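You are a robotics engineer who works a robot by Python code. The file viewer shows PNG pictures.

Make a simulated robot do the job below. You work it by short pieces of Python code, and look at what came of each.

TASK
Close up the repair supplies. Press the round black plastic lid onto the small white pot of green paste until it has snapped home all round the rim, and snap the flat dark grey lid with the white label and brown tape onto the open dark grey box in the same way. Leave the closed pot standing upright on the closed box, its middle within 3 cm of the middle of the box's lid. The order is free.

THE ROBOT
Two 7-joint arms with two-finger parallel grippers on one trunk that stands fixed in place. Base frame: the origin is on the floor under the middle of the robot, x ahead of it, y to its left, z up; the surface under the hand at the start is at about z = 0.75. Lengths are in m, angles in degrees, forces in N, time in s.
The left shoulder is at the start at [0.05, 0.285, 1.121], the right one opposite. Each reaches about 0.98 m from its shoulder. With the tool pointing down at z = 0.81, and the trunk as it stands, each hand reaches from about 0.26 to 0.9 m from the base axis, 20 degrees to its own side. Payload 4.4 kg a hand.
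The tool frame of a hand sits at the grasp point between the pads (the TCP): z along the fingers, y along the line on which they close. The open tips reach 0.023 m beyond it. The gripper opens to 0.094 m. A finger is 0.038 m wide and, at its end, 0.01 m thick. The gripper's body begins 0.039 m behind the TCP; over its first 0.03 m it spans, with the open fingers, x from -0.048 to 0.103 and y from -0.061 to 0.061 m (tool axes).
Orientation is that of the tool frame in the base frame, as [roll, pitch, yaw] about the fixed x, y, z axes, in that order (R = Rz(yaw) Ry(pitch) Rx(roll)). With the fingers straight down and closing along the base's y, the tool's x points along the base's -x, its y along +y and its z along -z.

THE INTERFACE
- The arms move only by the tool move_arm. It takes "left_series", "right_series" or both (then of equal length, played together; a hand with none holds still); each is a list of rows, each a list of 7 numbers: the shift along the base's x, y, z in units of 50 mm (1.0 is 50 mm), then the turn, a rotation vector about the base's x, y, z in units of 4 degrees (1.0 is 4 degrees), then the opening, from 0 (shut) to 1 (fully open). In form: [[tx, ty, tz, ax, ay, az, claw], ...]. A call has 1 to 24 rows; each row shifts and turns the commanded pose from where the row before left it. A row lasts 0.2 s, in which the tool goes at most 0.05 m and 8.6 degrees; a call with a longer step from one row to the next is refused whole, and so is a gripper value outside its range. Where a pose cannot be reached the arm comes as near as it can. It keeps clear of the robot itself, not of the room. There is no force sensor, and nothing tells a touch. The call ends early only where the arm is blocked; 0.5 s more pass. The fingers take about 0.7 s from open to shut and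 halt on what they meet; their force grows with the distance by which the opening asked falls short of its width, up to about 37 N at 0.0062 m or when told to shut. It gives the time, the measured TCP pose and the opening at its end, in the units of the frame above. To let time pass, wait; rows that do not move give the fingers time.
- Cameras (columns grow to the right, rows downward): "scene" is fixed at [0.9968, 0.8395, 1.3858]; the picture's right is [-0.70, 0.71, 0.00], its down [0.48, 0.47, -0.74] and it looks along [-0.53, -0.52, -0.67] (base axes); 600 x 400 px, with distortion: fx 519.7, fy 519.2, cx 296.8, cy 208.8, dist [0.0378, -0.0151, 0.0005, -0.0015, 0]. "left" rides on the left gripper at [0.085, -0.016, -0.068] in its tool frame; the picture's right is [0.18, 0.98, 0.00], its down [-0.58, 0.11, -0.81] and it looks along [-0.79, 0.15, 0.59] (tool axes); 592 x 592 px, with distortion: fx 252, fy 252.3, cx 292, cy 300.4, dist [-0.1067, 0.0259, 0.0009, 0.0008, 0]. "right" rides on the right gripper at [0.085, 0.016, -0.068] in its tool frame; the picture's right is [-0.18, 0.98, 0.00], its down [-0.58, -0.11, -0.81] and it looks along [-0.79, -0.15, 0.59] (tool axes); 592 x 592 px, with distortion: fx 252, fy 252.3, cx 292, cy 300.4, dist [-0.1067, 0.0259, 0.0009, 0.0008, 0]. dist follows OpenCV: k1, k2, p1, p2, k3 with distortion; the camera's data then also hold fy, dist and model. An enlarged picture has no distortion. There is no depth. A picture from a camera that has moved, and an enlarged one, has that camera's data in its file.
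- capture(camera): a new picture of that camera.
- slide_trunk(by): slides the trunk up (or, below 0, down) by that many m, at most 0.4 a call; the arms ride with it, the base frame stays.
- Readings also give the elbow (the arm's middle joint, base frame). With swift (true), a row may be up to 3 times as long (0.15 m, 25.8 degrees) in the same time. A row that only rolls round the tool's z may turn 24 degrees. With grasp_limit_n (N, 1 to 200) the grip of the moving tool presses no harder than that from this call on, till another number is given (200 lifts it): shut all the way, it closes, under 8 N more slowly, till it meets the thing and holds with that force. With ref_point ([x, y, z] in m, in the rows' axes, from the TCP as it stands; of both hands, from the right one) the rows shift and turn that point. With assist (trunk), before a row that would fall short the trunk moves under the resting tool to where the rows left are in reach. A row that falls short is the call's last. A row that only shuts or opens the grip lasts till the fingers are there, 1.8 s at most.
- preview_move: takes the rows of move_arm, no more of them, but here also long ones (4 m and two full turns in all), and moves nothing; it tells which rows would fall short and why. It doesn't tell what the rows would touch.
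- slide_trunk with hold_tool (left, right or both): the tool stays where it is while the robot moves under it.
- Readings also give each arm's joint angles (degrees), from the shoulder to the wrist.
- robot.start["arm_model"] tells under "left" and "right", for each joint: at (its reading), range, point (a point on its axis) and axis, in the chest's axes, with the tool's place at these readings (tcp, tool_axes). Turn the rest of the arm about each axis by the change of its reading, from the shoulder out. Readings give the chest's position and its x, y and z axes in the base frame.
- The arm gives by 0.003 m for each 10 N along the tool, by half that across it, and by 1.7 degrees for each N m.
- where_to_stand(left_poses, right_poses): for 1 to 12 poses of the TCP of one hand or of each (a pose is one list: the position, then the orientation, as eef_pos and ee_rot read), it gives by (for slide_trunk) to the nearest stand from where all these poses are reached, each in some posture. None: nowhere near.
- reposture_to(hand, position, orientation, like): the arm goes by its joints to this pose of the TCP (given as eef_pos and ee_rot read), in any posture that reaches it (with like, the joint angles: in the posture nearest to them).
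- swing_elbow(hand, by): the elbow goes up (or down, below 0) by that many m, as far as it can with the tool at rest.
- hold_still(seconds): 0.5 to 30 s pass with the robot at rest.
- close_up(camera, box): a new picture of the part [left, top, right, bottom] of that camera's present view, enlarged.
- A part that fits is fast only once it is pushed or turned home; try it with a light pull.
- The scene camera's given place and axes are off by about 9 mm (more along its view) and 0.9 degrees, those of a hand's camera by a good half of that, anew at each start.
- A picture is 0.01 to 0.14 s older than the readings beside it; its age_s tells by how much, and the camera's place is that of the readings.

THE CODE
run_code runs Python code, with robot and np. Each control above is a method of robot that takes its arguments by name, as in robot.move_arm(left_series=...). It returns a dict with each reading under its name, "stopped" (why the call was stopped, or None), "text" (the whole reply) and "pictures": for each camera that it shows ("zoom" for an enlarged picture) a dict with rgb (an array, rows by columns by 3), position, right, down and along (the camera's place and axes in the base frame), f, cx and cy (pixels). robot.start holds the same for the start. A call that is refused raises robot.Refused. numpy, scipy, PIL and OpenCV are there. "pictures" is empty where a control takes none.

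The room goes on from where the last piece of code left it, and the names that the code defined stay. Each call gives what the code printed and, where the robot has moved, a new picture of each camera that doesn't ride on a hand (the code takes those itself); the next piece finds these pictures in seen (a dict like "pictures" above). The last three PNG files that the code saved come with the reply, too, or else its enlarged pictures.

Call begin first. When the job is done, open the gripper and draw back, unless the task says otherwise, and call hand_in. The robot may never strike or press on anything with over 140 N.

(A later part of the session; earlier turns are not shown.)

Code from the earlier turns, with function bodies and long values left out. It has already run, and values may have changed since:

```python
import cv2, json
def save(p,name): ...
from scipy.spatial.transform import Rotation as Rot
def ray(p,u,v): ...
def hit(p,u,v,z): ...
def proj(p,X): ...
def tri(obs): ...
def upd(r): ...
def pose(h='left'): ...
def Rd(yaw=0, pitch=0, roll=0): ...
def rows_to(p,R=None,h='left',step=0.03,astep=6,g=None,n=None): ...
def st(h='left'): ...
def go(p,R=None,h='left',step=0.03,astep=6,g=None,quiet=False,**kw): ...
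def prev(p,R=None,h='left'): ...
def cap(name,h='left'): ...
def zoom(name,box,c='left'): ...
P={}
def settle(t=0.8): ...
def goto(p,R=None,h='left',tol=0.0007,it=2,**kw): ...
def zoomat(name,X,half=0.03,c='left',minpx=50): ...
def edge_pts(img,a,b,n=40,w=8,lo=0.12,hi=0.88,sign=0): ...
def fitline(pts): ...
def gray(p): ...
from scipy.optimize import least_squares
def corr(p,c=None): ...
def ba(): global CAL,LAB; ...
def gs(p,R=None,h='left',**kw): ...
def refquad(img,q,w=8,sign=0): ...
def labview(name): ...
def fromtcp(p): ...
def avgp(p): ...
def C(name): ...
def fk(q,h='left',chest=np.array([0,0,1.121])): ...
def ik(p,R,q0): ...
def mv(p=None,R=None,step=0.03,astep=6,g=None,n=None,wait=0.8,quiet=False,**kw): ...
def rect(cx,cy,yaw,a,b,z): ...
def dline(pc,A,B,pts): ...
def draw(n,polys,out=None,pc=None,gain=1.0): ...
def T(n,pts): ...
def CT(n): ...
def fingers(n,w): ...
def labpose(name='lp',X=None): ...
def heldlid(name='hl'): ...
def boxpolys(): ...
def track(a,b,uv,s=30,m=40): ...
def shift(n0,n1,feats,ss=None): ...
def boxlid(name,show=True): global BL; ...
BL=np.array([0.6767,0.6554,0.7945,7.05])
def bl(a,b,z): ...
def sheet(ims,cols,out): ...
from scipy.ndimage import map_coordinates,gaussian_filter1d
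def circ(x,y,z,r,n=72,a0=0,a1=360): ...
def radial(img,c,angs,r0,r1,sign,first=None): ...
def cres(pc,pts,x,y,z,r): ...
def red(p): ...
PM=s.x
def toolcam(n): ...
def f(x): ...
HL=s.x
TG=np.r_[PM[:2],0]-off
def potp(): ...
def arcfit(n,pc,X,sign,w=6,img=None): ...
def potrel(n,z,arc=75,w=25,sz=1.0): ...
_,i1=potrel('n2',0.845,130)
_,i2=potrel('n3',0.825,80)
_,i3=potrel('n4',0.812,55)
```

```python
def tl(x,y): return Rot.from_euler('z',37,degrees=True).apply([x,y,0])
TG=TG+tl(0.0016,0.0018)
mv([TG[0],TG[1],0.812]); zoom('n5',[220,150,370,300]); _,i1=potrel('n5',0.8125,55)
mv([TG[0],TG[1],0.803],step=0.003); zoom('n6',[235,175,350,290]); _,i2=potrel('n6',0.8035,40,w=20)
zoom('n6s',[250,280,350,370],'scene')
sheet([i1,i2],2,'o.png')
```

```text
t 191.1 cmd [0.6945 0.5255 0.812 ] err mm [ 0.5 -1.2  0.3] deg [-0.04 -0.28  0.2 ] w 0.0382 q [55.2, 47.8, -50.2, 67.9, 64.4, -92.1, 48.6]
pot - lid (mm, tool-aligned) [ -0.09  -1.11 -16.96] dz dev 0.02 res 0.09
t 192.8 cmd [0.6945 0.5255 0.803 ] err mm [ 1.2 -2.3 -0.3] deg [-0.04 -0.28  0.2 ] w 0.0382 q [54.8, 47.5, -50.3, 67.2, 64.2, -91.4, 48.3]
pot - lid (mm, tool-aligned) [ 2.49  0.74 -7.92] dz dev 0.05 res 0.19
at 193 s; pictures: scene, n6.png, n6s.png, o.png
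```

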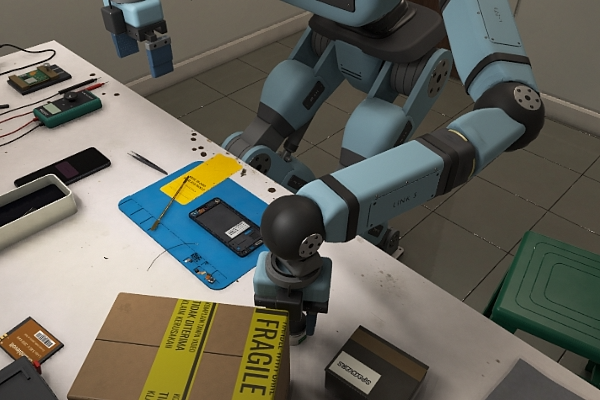

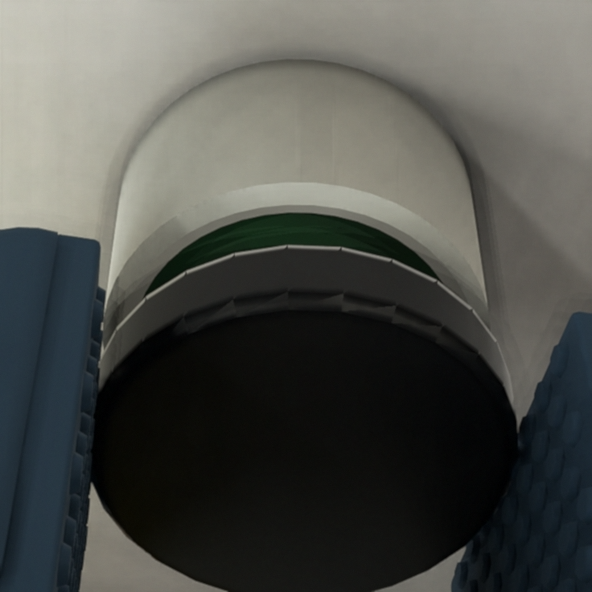

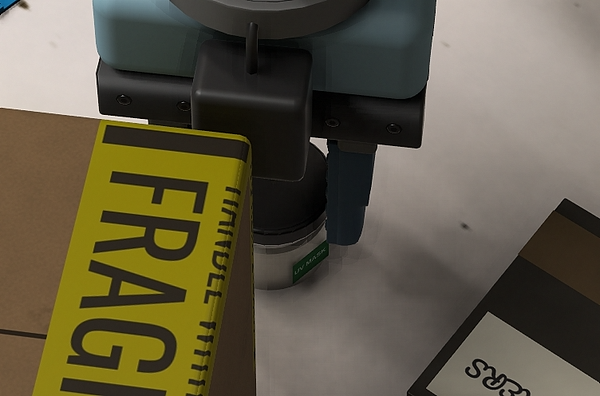

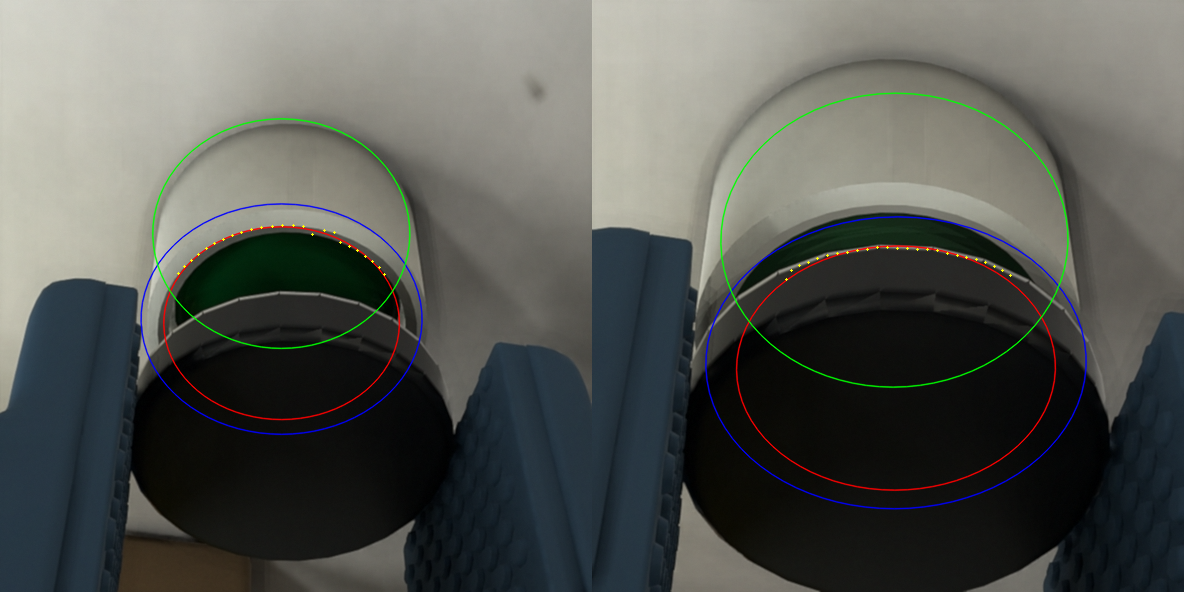

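```python
def potrel2(n,z,sz=1.0):
    pc=toolcam(n); dz=0.7706-z; im=np.asarray(P[n]['rgb']).astype(float)
    g=cv2.GaussianBlur(im,(0,0),0.8); m=(g[:,:,1]>1.5*g[:,:,0]+3)
    lab,nl=__import__('scipy.ndimage',fromlist=['label']).label(m); m=lab==np.argmax(np.bincount(lab[lab>0])); cols=np.where(m.any(0))[0]
    pts=[]
    for u in np.linspace(cols[0]+15,cols[-1]-15,25).astype(int):
        v=np.argmax(m[:,u]); gr=-np.gradient(g[v-4:v+3,u,0]); k=np.argmax(gr); pts.append((u,v-4+k))
    pts=np.array(pts,float)
    s=least_squares(lambda x:np.r_[cres(pc,pts,x[0],x[1],x[2],PM[3]),(x[2]-dz)*1000*sz],[HL[0],HL[1],dz],x_scale=0.001,loss='soft_l1',f_scale=0.2); x0=s.x
    print('pot - lid (mm, tool-aligned)',((x0-HL)*1000).round(2),'res',np.median(np.abs(s.fun)).round(2))
    im=draw(n,[(circ(*x0,PM[3]),(255,0,0)),(circ(*x0,PM[4]),(0,0,255)),(circ(x0[0],x0[1],x0[2]-0.0199,PM[4]),(0,255,0)),(circ(*HL,0.0193),(255,0,255))],pc=pc)
    for u,v in pts: cv2.circle(im,(int(u),int(v)),1,(255,255,0),-1)
    return x0,im
_,i1=potrel2('n5',0.812); _,i2=potrel2('n6',0.803); sheet([i1,i2],2,'o.png')
```

```text
pot - lid (mm, tool-aligned) [  0.23  -0.29 -16.48] res 0.02
pot - lid (mm, tool-aligned) [-1.07 -0.63 -7.48] res 0.02
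at 193 s; pictures: o.png
```

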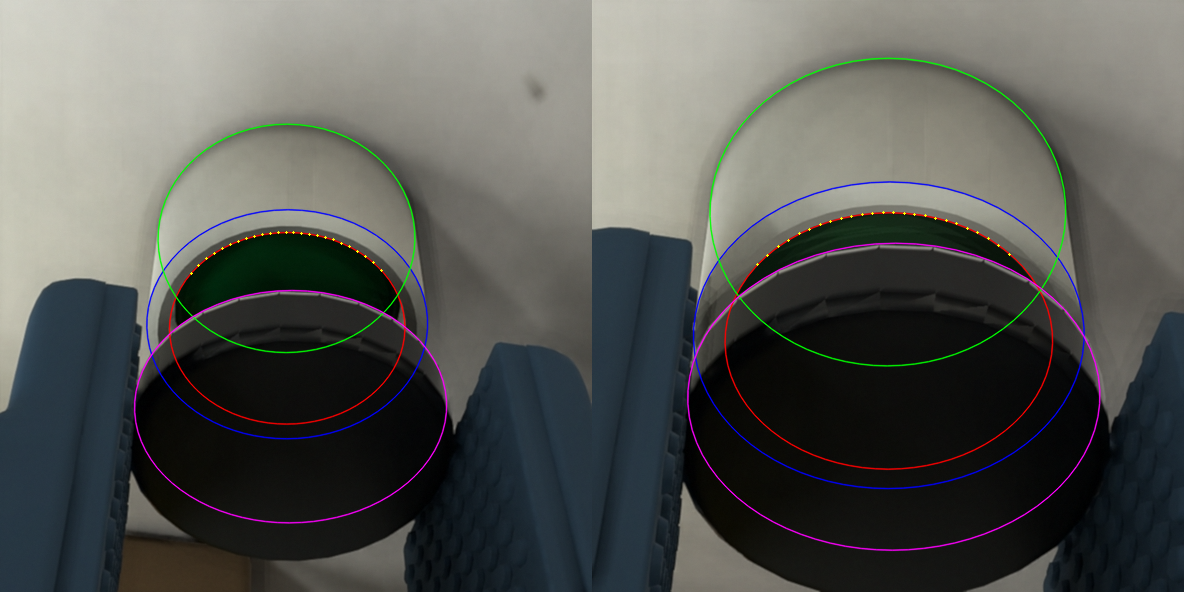

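```python
TG=TG+tl(-0.0007,-0.0006)
mv([TG[0],TG[1],0.8005],step=0.003); zoom('n7',[235,175,350,290]); _,i1=potrel2('n7',0.8005)
mv([TG[0],TG[1],0.798],step=0.003); zoom('n8',[235,175,350,290])
zoom('n8s',[250,280,350,370],'scene')
sheet([i1,P['n8']['rgb']],2,'o.png')
```

```text
t 194.1 cmd [0.6943 0.5246 0.8005] err mm [ 0.3 -0.6  0.3] deg [-0.04 -0.28  0.2 ] w 0.0382 q [54.5, 47.5, -50.3, 67.2, 64.1, -91.1, 48.4]
Traceback (most recent call last):
  File "code45", line 3, in <module>
    mv([TG[0],TG[1],0.8005],step=0.003); zoom('n7',[235,175,350,290]); _,i1=potrel2('n7',0.8005)
                                                                            ~~~~~~~^^^^^^^^^^^^^
  File "code44", line 8, in potrel2
    v=np.argmax(m[:,u]); gr=-np.gradient(g[v-4:v+3,u,0]); k=np.argmax(gr); pts.append((u,v-4+k))
                             ~~~~~~~~~~~^^^^^^^^^^^^^^^^
ValueError: Shape of array too small to calculate a numerical gradient, at least (edge_order + 1) elements are required.
at 194 s; pictures: scene, n7.png
```

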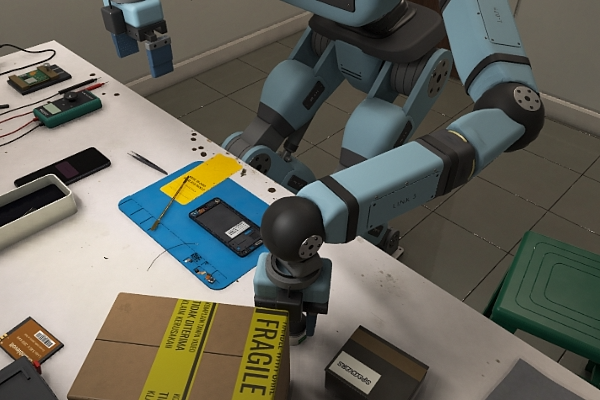

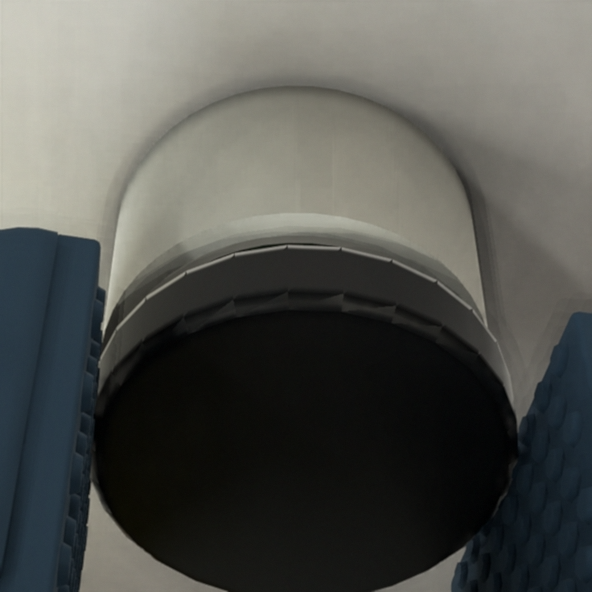

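```python
def potrel3(n,z,show=True):
    pc=toolcam(n); zb=0.7507-z; x0=np.array([HL[0],HL[1],zb])
    for it in range(2):
        base=arcfit(n,pc,circ(x0[0],x0[1],x0[2],PM[4],31,190-70,190+70),1,w=14 if it==0 else 5)
        s=least_squares(lambda x:np.r_[cres(pc,base,x[0],x[1],x[2],PM[4]),(x[2]-zb)*1000],x0,x_scale=0.001,loss='soft_l1',f_scale=0.1); x0=s.x
    print('pot base - lid',((x0-HL)*1000).round(2),'res',np.median(np.abs(s.fun)).round(2))
    im=draw(n,[(circ(*x0,PM[4]),(0,255,0)),(circ(x0[0],x0[1],x0[2]+0.0199,PM[4]),(0,0,255)),(circ(*HL,0.0193),(255,0,255))],pc=pc)
    for u,v in base: cv2.circle(im,(int(u),int(v)),1,(255,255,0),-1)
    return x0,im
_,i0=potrel3('n6',0.803); _,i1=potrel3('n7',0.8005)
mv([TG[0],TG[1],0.798],step=0.003); zoom('n8',[235,175,350,290]); _,i2=potrel3('n8',0.798)
zoom('n8s',[250,280,350,370],'scene')
sheet([i1,i2,P['n8']['rgb']],3,'o.png')
```

```text
pot base - lid [ -0.48  -0.51 -27.35] res 0.08
pot base - lid [  0.74  -0.38 -24.85] res 0.1
t 195.5 cmd [0.6943 0.5246 0.798 ] err mm [ 0.3  0.1 -0.7] deg [-0.04 -0.28  0.2 ] w 0.0382 q [54.3, 47.4, -50.3, 67.1, 64.0, -90.9, 48.3]
pot base - lid [  0.67  -0.38 -22.33] res 0.11
at 195 s; pictures: scene, n8.png, n8s.png, o.png
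```

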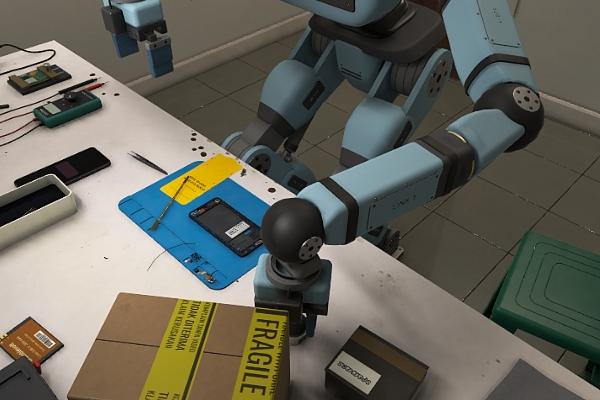

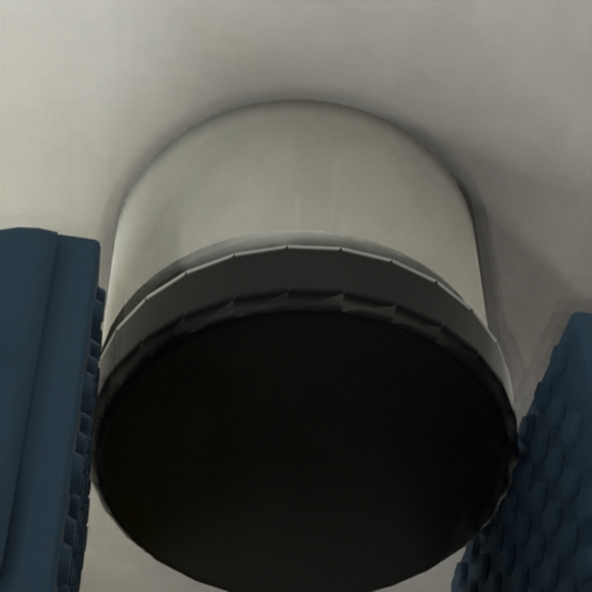

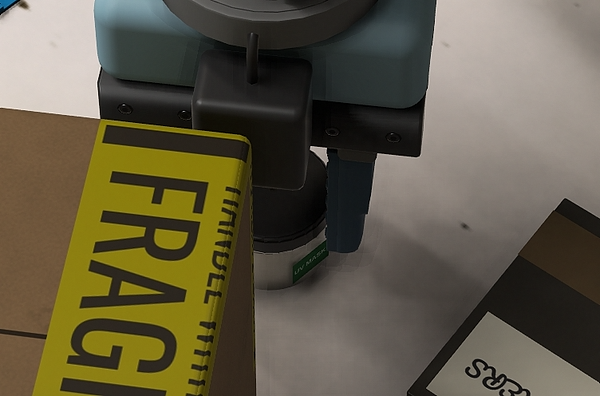

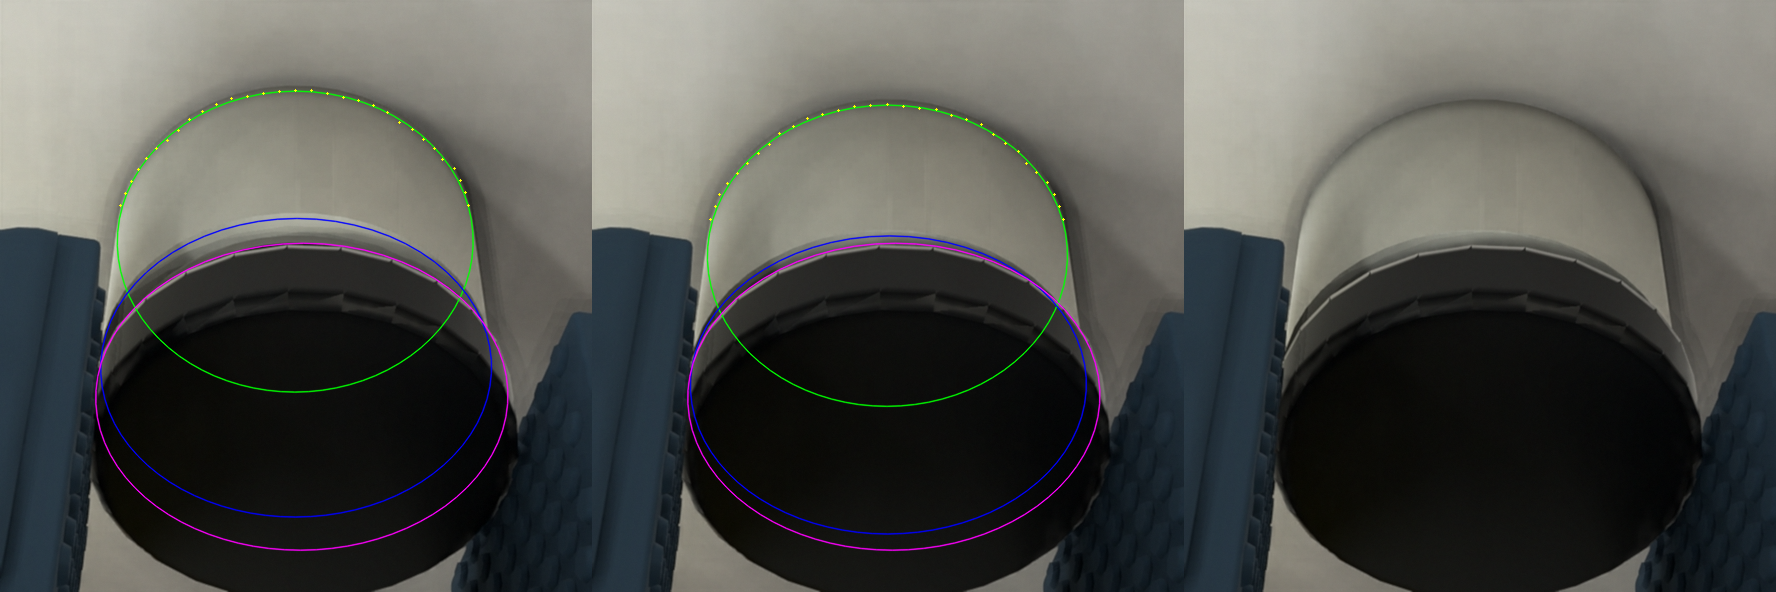

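```python
TG=TG+tl(0,-0.0003)
ims=[]
for z in [0.796,0.794,0.792,0.790,0.788]:
    mv([TG[0],TG[1],z],step=0.002); zoom('n9',[235,175,350,290]); ims.append(P['n9']['rgb'].copy())
    print('   base edge',track(P['n8'],P['n9'],(298,105),s=70,m=60))
zoom('n9s',[250,280,350,370],'scene')
sheet([P['n8']['rgb']]+ims,3,'o.png')
```

```text
t 196.8 cmd [0.6945 0.5244 0.796 ] err mm [ 1.8 -1.9  0.1] deg [-0.04 -0.28  0.2 ] w 0.0382 q [54.3, 47.2, -50.3, 66.8, 63.9, -90.7, 48.2]
   base edge (array([ 9.7036, 12.4593], dtype=float32), 0.9933433532714844)
t 198.0 cmd [0.6945 0.5244 0.794 ] err mm [0.2 0.  1.3] deg [-0.04 -0.28  0.2 ] w 0.0382 q [54.2, 47.1, -50.3, 66.7, 63.9, -90.6, 48.2]
   base edge (array([ 9.9537, 15.8117], dtype=float32), 0.9871501922607422)
t 199.3 cmd [0.6945 0.5244 0.792 ] err mm [ 0.2 -0.1  3.2] deg [ 0.02 -0.36  0.2 ] w 0.0382 q [54.2, 47.1, -50.3, 66.7, 63.8, -90.5, 48.1]
   base edge (array([ 9.5547, 15.9923], dtype=float32), 0.9910320043563843)
t 200.5 cmd [0.6945 0.5244 0.79  ] err mm [ 0.3 -0.2  5.2] deg [ 0.02 -0.36  0.2 ] w 0.0382 q [54.2, 47.1, -50.3, 66.6, 63.8, -90.5, 48.1]
   base edge (array([10.9198, 15.9254], dtype=float32), 0.9913003444671631)
t 201.7 cmd [0.6945 0.5244 0.788 ] err mm [ 0.2 -0.3  7.2] deg [ 0.02 -0.36  0.2 ] w 0.0382 q [54.2, 47.0, -50.3, 66.6, 63.7, -90.5, 48.1]
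   base edge (array([10.3058, 17.6346], dtype=float32), 0.9903132915496826)
at 202 s; pictures: scene, n9.png, n9s.png, o.png
```

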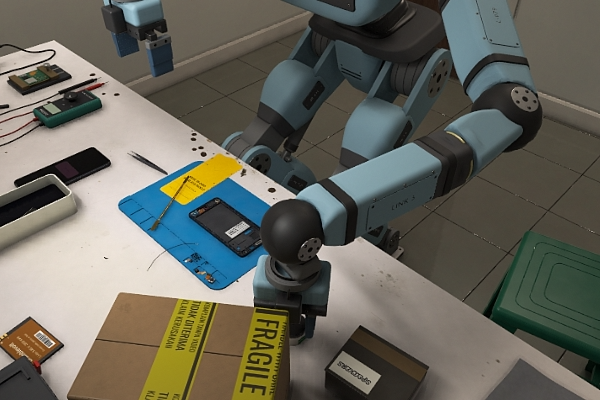

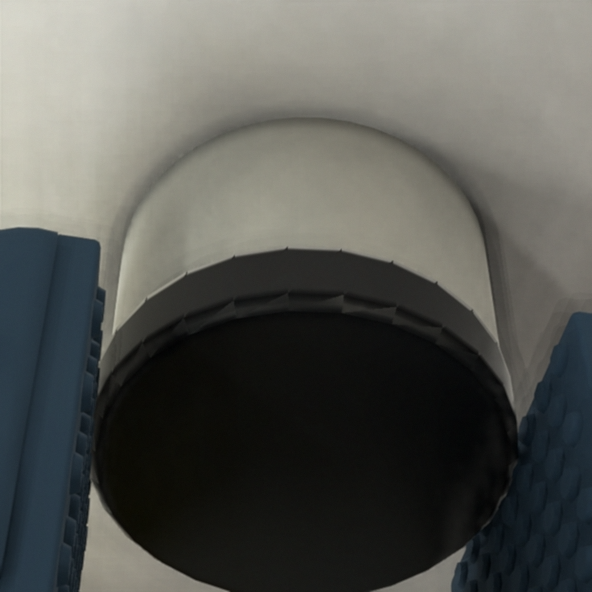

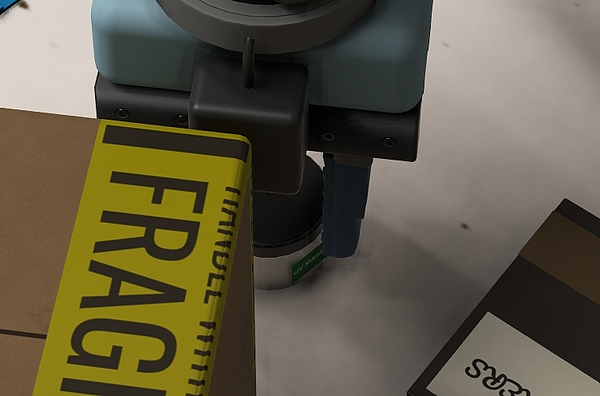

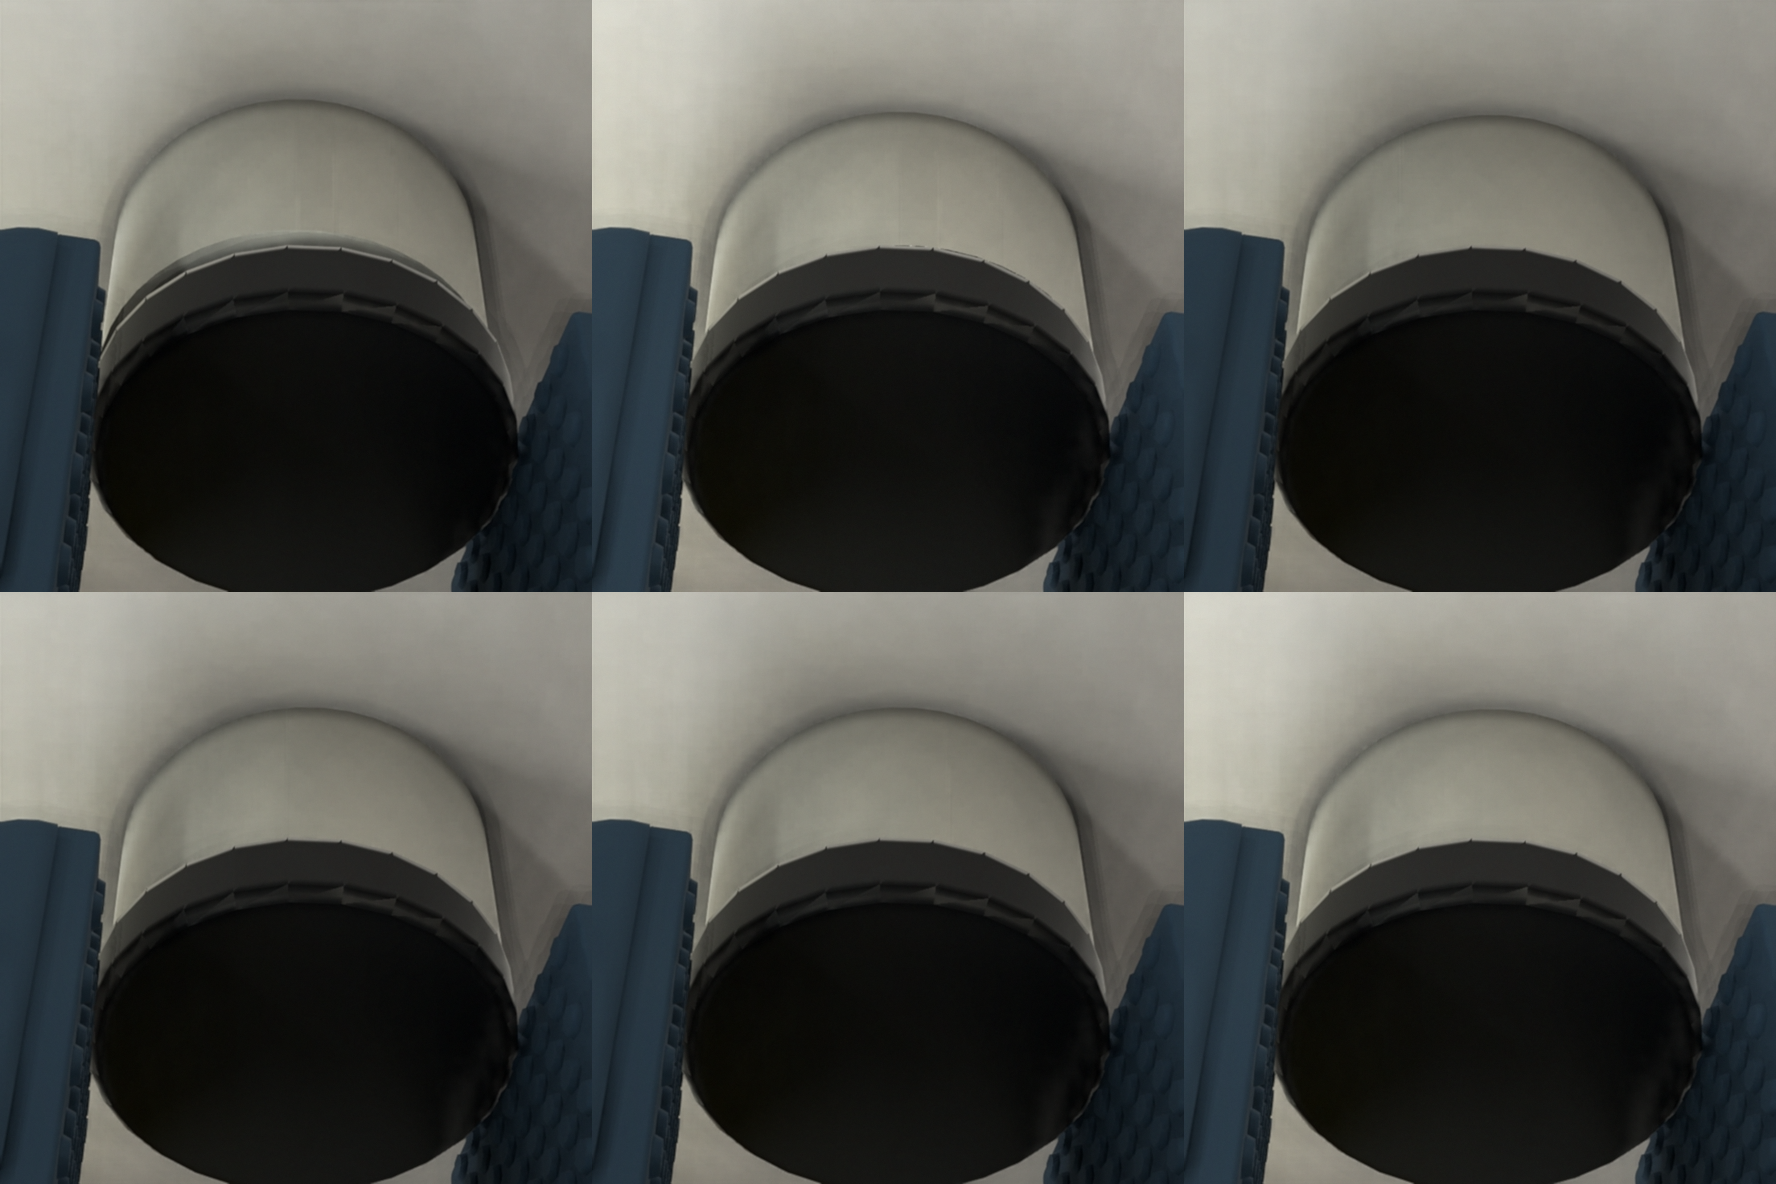

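```python
mv([TG[0],TG[1],0.786],step=0.001); zoom('o1',[235,175,350,290])
mv([TG[0],TG[1],0.795],step=0.003); zoom('o2',[235,175,350,290]); zoom('o2s',[250,280,350,370],'scene')
mv([TG[0],TG[1],0.800],step=0.001); zoom('o3',[235,175,350,290]); zoom('o3s',[250,280,350,370],'scene')
sheet([P[n]['rgb'] for n in['o1','o2','o3']],3,'o.png'); sheet([P[n]['rgb'] for n in['o2s','o3s']],2,'o2.png')
```

```text
t 203.0 cmd [0.6945 0.5244 0.786 ] err mm [ 0.1 -0.4  9.1] deg [ 0.  -0.5  0.2] w 0.0382 q [54.1, 47.0, -50.2, 66.6, 63.7, -90.4, 48.1]
t 204.8 cmd [0.6945 0.5244 0.795 ] err mm [-0.1 -0.4  0.5] deg [-0.04 -0.28  0.3 ] w 0.0382 q [54.1, 47.2, -50.1, 66.9, 63.8, -90.8, 48.3]
t 206.7 cmd [0.6945 0.5244 0.8   ] err mm [ 0.7 -1.6 -1.9] deg [-0.04 -0.28  0.3 ] w 0.0382 q [54.4, 47.2, -50.1, 66.9, 63.8, -91.1, 48.2]
at 207 s; pictures: scene, o3s.png, o.png, o2.png
```

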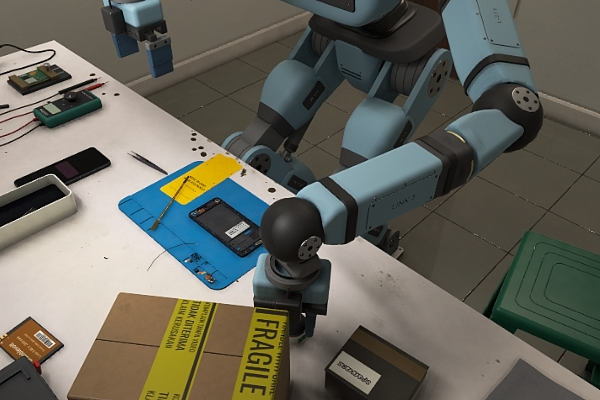

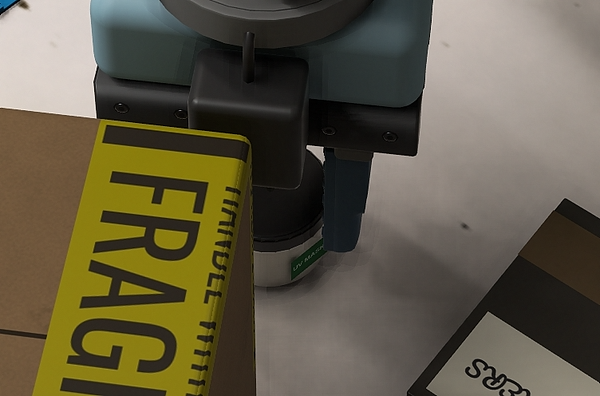

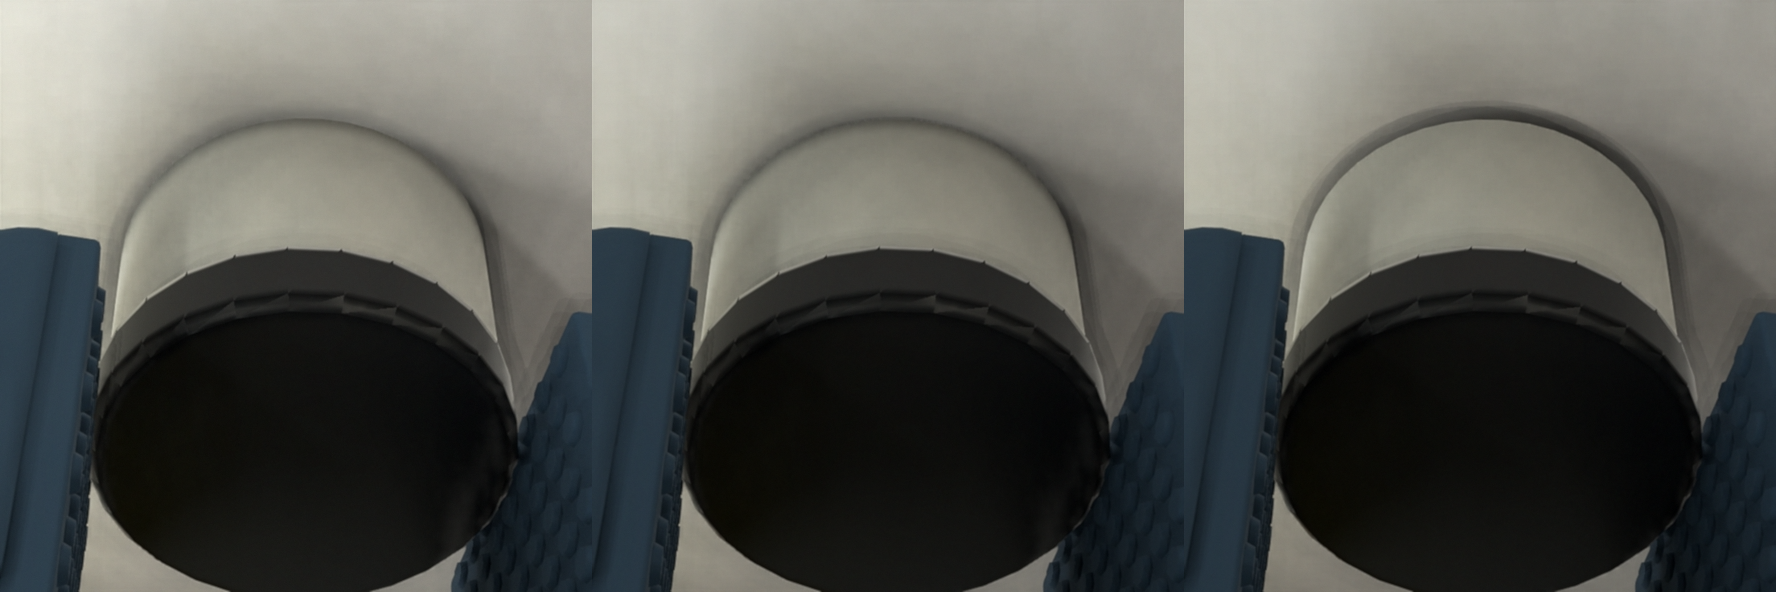

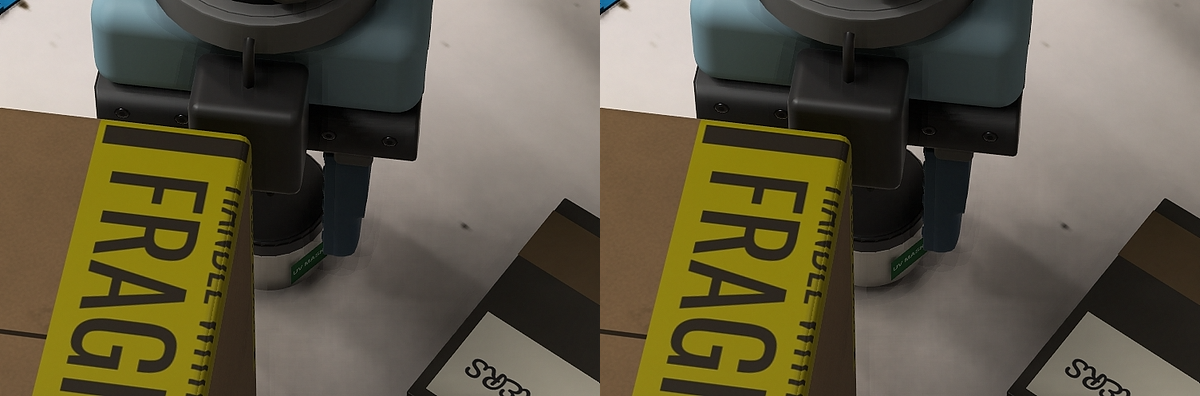

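```python
TG=np.array([0.635,0.48,0])
mv([TG[0],TG[1],0.7995],step=0.006); zoom('o4',[235,175,350,290])
mv([TG[0],TG[1],0.7945],step=0.001)
mv(g=0.65,n=1,wait=0.8)
mv([TG[0],TG[1],0.82],step=0.008); zoom('o5',[220,150,370,300]); zoomat('o5s',[0.635,0.48,0.77],0.05,c='scene')
sheet([P[n]['rgb'] for n in['o4','o5']],2,'o.png')
```

```text
t 210.6 cmd [0.635  0.48   0.7995] err mm [-2.  -2.3  1.2] deg [-0.04 -0.28  0.1 ] w 0.0382 q [48.3, 53.1, -49.8, 84.4, 66.1, -91.8, 59.4]
t 212.5 cmd [0.635  0.48   0.7945] err mm [-0.6 -2.2  1.2] deg [-0.04 -0.28  0.2 ] w 0.0382 q [48.1, 52.9, -49.9, 83.9, 65.8, -91.4, 59.1]
t 213.9 cmd [0.635  0.48   0.7945] err mm [-0.9 -1.6  0.6] deg [-0.04 -0.28  0.2 ] w 0.0612 q [48.0, 52.9, -49.9, 83.9, 65.8, -91.3, 59.1]
t 215.9 cmd [0.635 0.48  0.82 ] err mm [ 0.5 -0.6  0.2] deg [-0.06 -0.42  0.2 ] w 0.0612 q [49.5, 53.5, -49.1, 85.0, 66.7, -93.8, 59.4]
at 216 s; pictures: scene, o5.png, o5s.png, o.png
```

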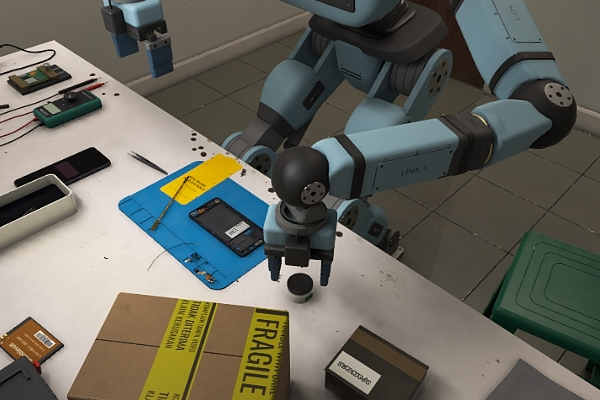

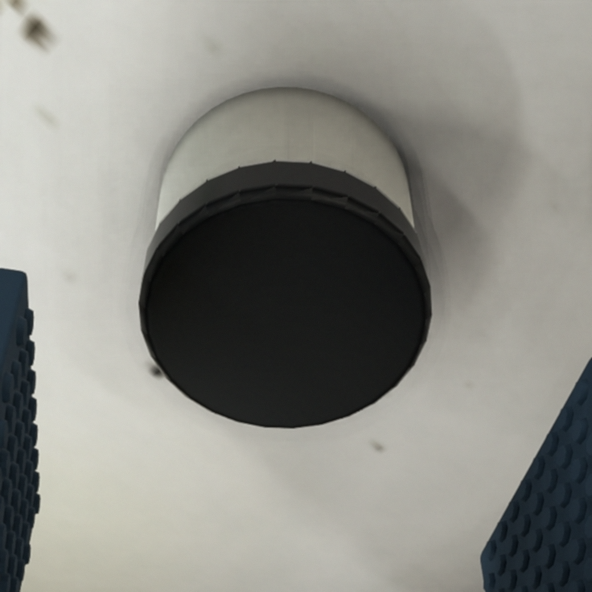

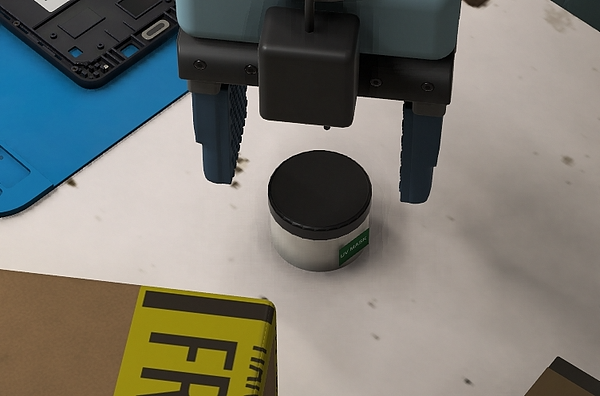

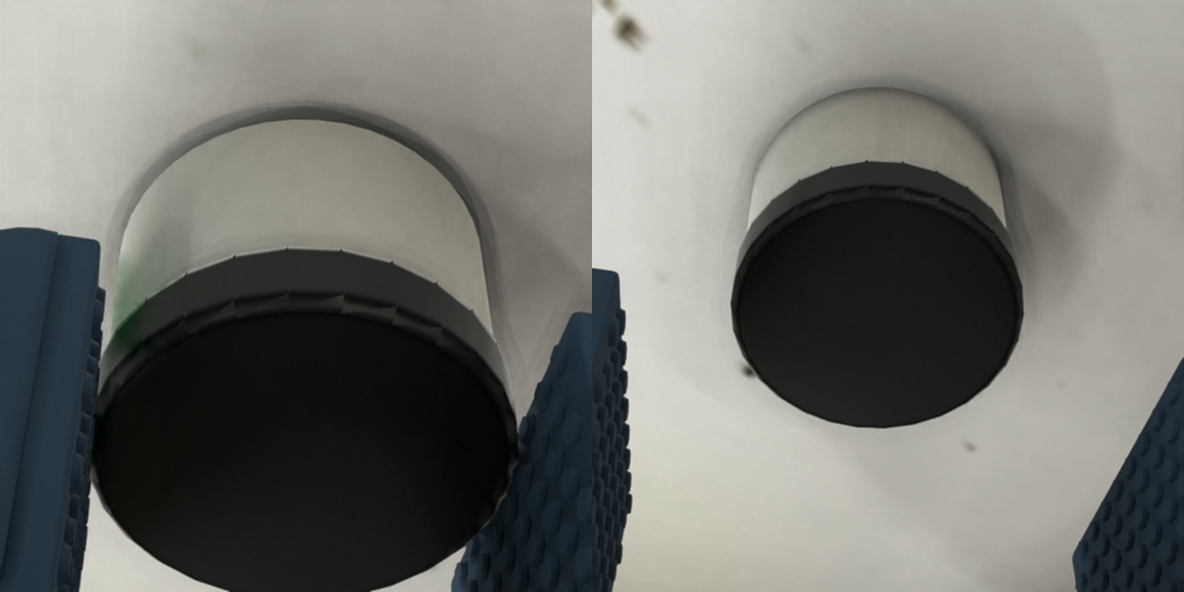

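```python
def closedpot(n,c,z,ztab=0.7507):
    pc=toolcam(n); zt=ztab+0.0266-z
    top=radial(gray(P[n]),c,np.arange(0,181,6),80,175,1)
    s=least_squares(lambda x:np.r_[cres(pc,top,x[0],x[1],x[2],0.0193),(x[2]-zt)*300],[0,0,zt],x_scale=0.001,loss='soft_l1',f_scale=0.2)
    print('lid top in tool frame',(s.x*1000).round(2),'expected z',round(zt*1000,1),np.median(np.abs(s.fun)).round(2)); return s.x
x=closedpot('o5',(286,312),0.82)
PC=TG+tl(x[0],x[1]); print(PC)
mv([PC[0],PC[1],0.82],g=0.0,n=1,wait=1.5)
for a,b in [(0,0),(0,0.008),(0,-0.008),(0.01,0),(-0.01,0)]:
    c=PC+tl(a,b)
    mv([c[0],c[1],0.808],step=0.008,wait=0,quiet=True)
    mv([c[0],c[1],0.801],step=0.003,wait=0.5,quiet=True)
    mv([c[0],c[1],0.788 if a==b==0 else 0.790],step=0.002,wait=0.8)
    mv([c[0],c[1],0.808],step=0.004,wait=0,quiet=True)
mv([PC[0],PC[1],0.82],step=0.008,wait=0,quiet=True)
mv(g=0.65,n=1,wait=1.0)
zoom('o6',[220,150,370,300]); zoomat('o6s',[0.635,0.48,0.77],0.05,c='scene')
x=closedpot('o6',(290,312),0.82)
```

```text
lid top in tool frame [ -2.71  -0.36 -41.72] expected z -42.7 0.05
[0.6331 0.4781 0.    ]
t 218.5 cmd [0.6331 0.4781 0.82  ] err mm [0.9 0.4 0.2] deg [-0.22 -0.04  0.2 ] w 0.0 q [49.4, 53.6, -48.9, 85.4, 67.0, -94.0, 59.7]
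t 223.2 cmd [0.6331 0.4781 0.788 ] err mm [ 1.  -1.1 12. ] deg [-0.2 -0.4  0.2] w 0.0 q [47.9, 52.8, -49.2, 83.9, 65.9, -91.7, 59.0]
t 228.7 cmd [0.6282 0.4845 0.79  ] err mm [ 1.6 -0.5  9.3] deg [ 0.1 -0.3 -0. ] w 0.0 q [47.2, 53.7, -48.7, 84.7, 65.8, -91.8, 58.8]
t 234.4 cmd [0.6379 0.4717 0.79  ] err mm [ 1.1 -2.  10.9] deg [ 0.1 -0.3  0.2] w 0.0 q [49.1, 52.1, -50.3, 83.6, 65.7, -92.2, 59.7]
t 240.0 cmd [0.641  0.4841 0.79  ] err mm [-0.  -2.3  9. ] deg [ 0.04 -0.22  0.2 ] w 0.0 q [49.0, 52.3, -49.7, 82.2, 65.8, -92.1, 57.9]
t 246.1 cmd [0.6251 0.4721 0.79  ] err mm [-0.2 -0.9 10.1] deg [ 0.36 -0.48  0.2 ] w 0.0 q [47.2, 53.5, -49.1, 86.4, 65.7, -92.2, 60.7]
t 250.3 cmd [0.6331 0.4781 0.82  ] err mm [ 1.1 -2.4  1. ] deg [ 0.2 -0.1  0.2] w 0.0605 q [49.7, 53.6, -49.3, 85.5, 66.8, -94.2, 59.9]
lid top in tool frame [  0.83  -0.38 -42.8 ] expected z -42.7 0.04
at 250 s; pictures: scene, o6.png, o6s.png
```

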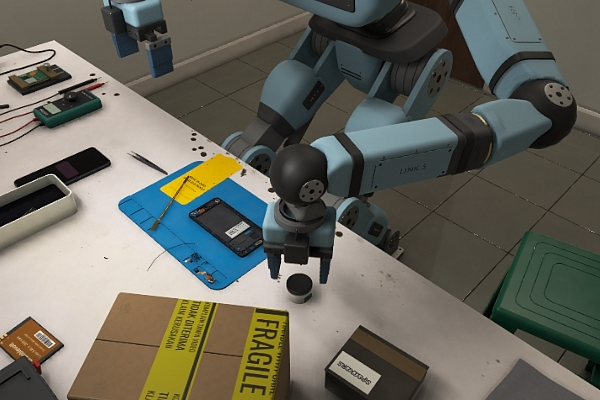

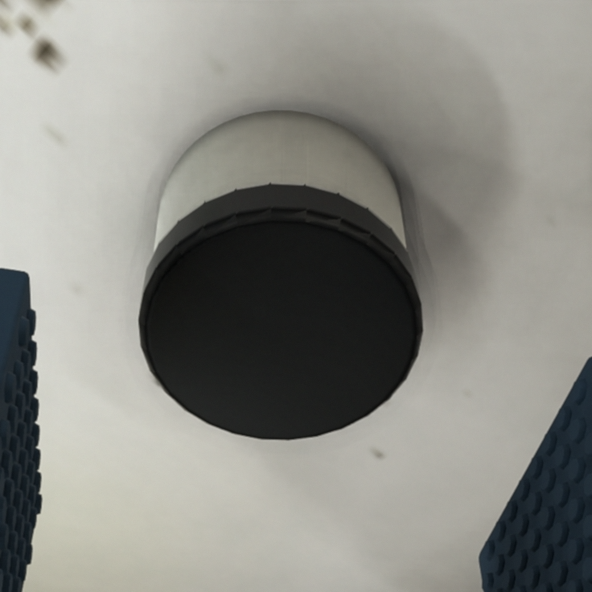

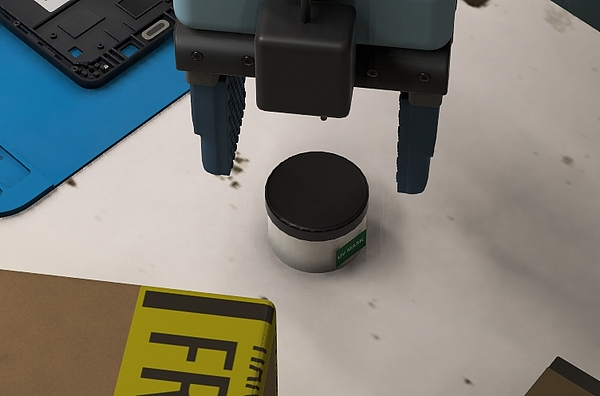

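```python
PC=PC+tl(x[0]+0.0005,x[1]-0.0005)
mv([PC[0],PC[1],0.82],wait=0,quiet=True)
mv([PC[0],PC[1],0.778],step=0.007)
zoom('q0',[200,180,390,370])
mv(g=0.25,n=1,grasp_limit_n=15,wait=1.0)
zoom('q1',[200,180,390,370])
mv([PC[0],PC[1],0.79],step=0.003)
zoom('q2',[200,180,390,370]); zoomat('q2s',[0.635,0.48,0.78],0.05,c='scene')
sheet([P[n]['rgb'] for n in['q0','q1','q2']],3,'o.png')
```

```text
t 253.2 cmd [0.6347 0.4782 0.778 ] err mm [ 0.3 -0.7  1.8] deg [ 0.2 -0.1  0.2] w 0.0605 q [47.2, 52.1, -50.0, 82.7, 65.0, -90.4, 58.7]
t 255.9 cmd [0.6347 0.4782 0.778 ] err mm [ 0.3 -0.6  1.8] deg [ 0.2 -0.1  0.2] w 0.0385 q [47.2, 52.1, -50.0, 82.7, 65.0, -90.4, 58.6]
t 257.8 cmd [0.6347 0.4782 0.79  ] err mm [ 0.4 -0.9  0.4] deg [ 0.2 -0.1  0.2] w 0.0385 q [47.7, 52.5, -49.6, 83.5, 65.3, -91.5, 59.0]
at 258 s; pictures: scene, q2.png, q2s.png, o.png
```

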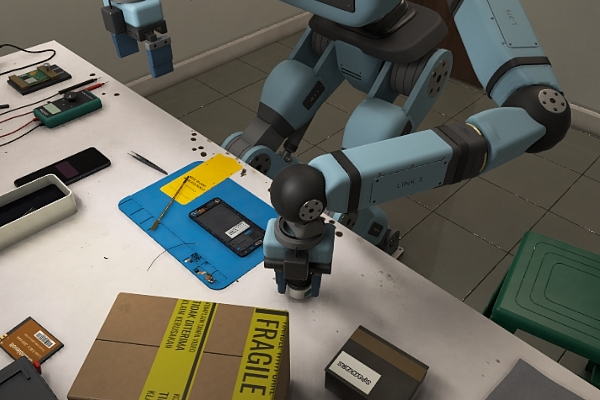

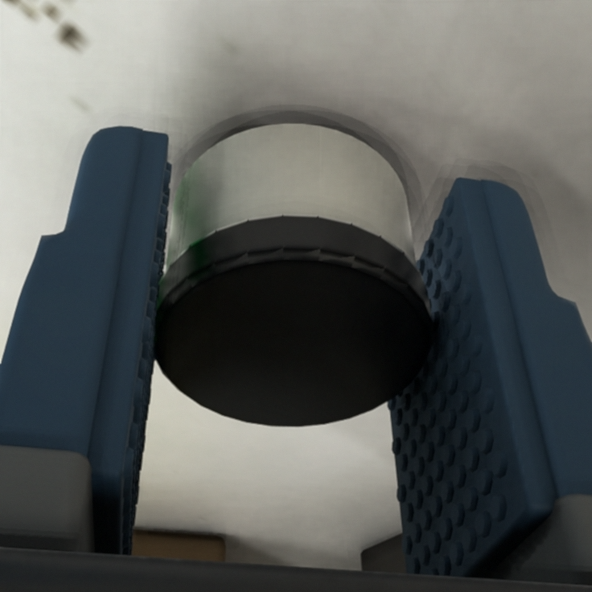

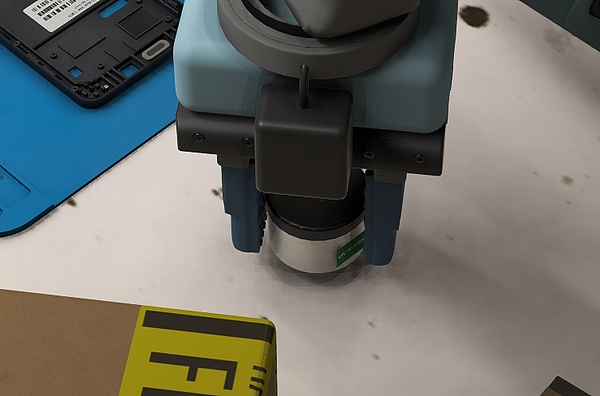

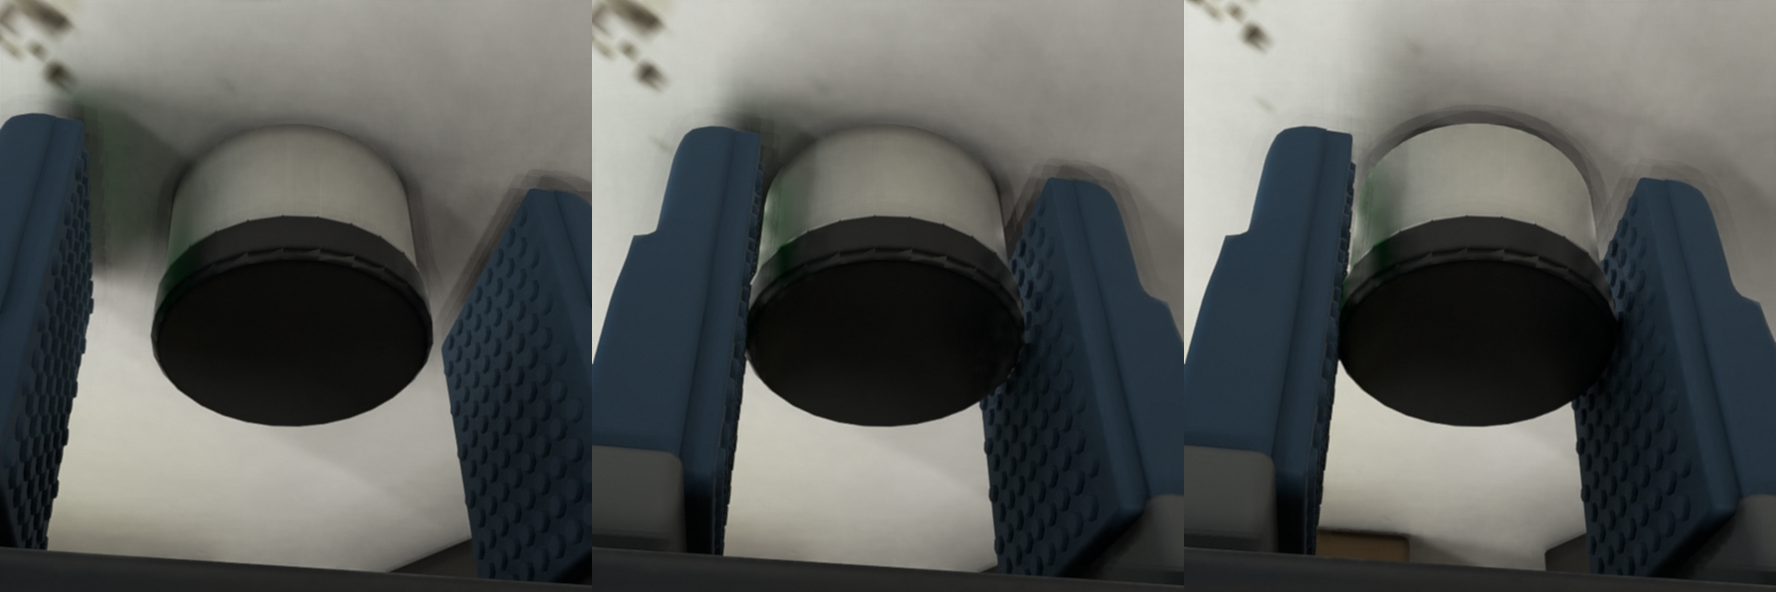

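```python
mv([PC[0],PC[1],0.85],step=0.012,wait=0,quiet=True)
mv([0.635,0.60,0.85],Rd(7),step=0.015,wait=0,quiet=True)
mv([0.6765,0.655,0.85],step=0.012)
cap('r1'); zoom('r1s',[255,235,440,400],'scene')
draw('r1',[(rect(BL[0],BL[1],BL[3],0.0845,0.1033,0.794),(255,0,0)),(circ(BL[0],BL[1],0.794,0.019),(0,255,0))],'r1.png');
```

```text
t 263.9 cmd [0.6765 0.655  0.85  ] err mm [ 0.1 -1.   0.7] deg [ 0.14 -0.29  0.  ] w 0.0385 q [59.3, 54.6, -49.6, 59.0, 67.7, -92.8, 4.6]
at 264 s; pictures: scene, r1s.png, r1.png
```

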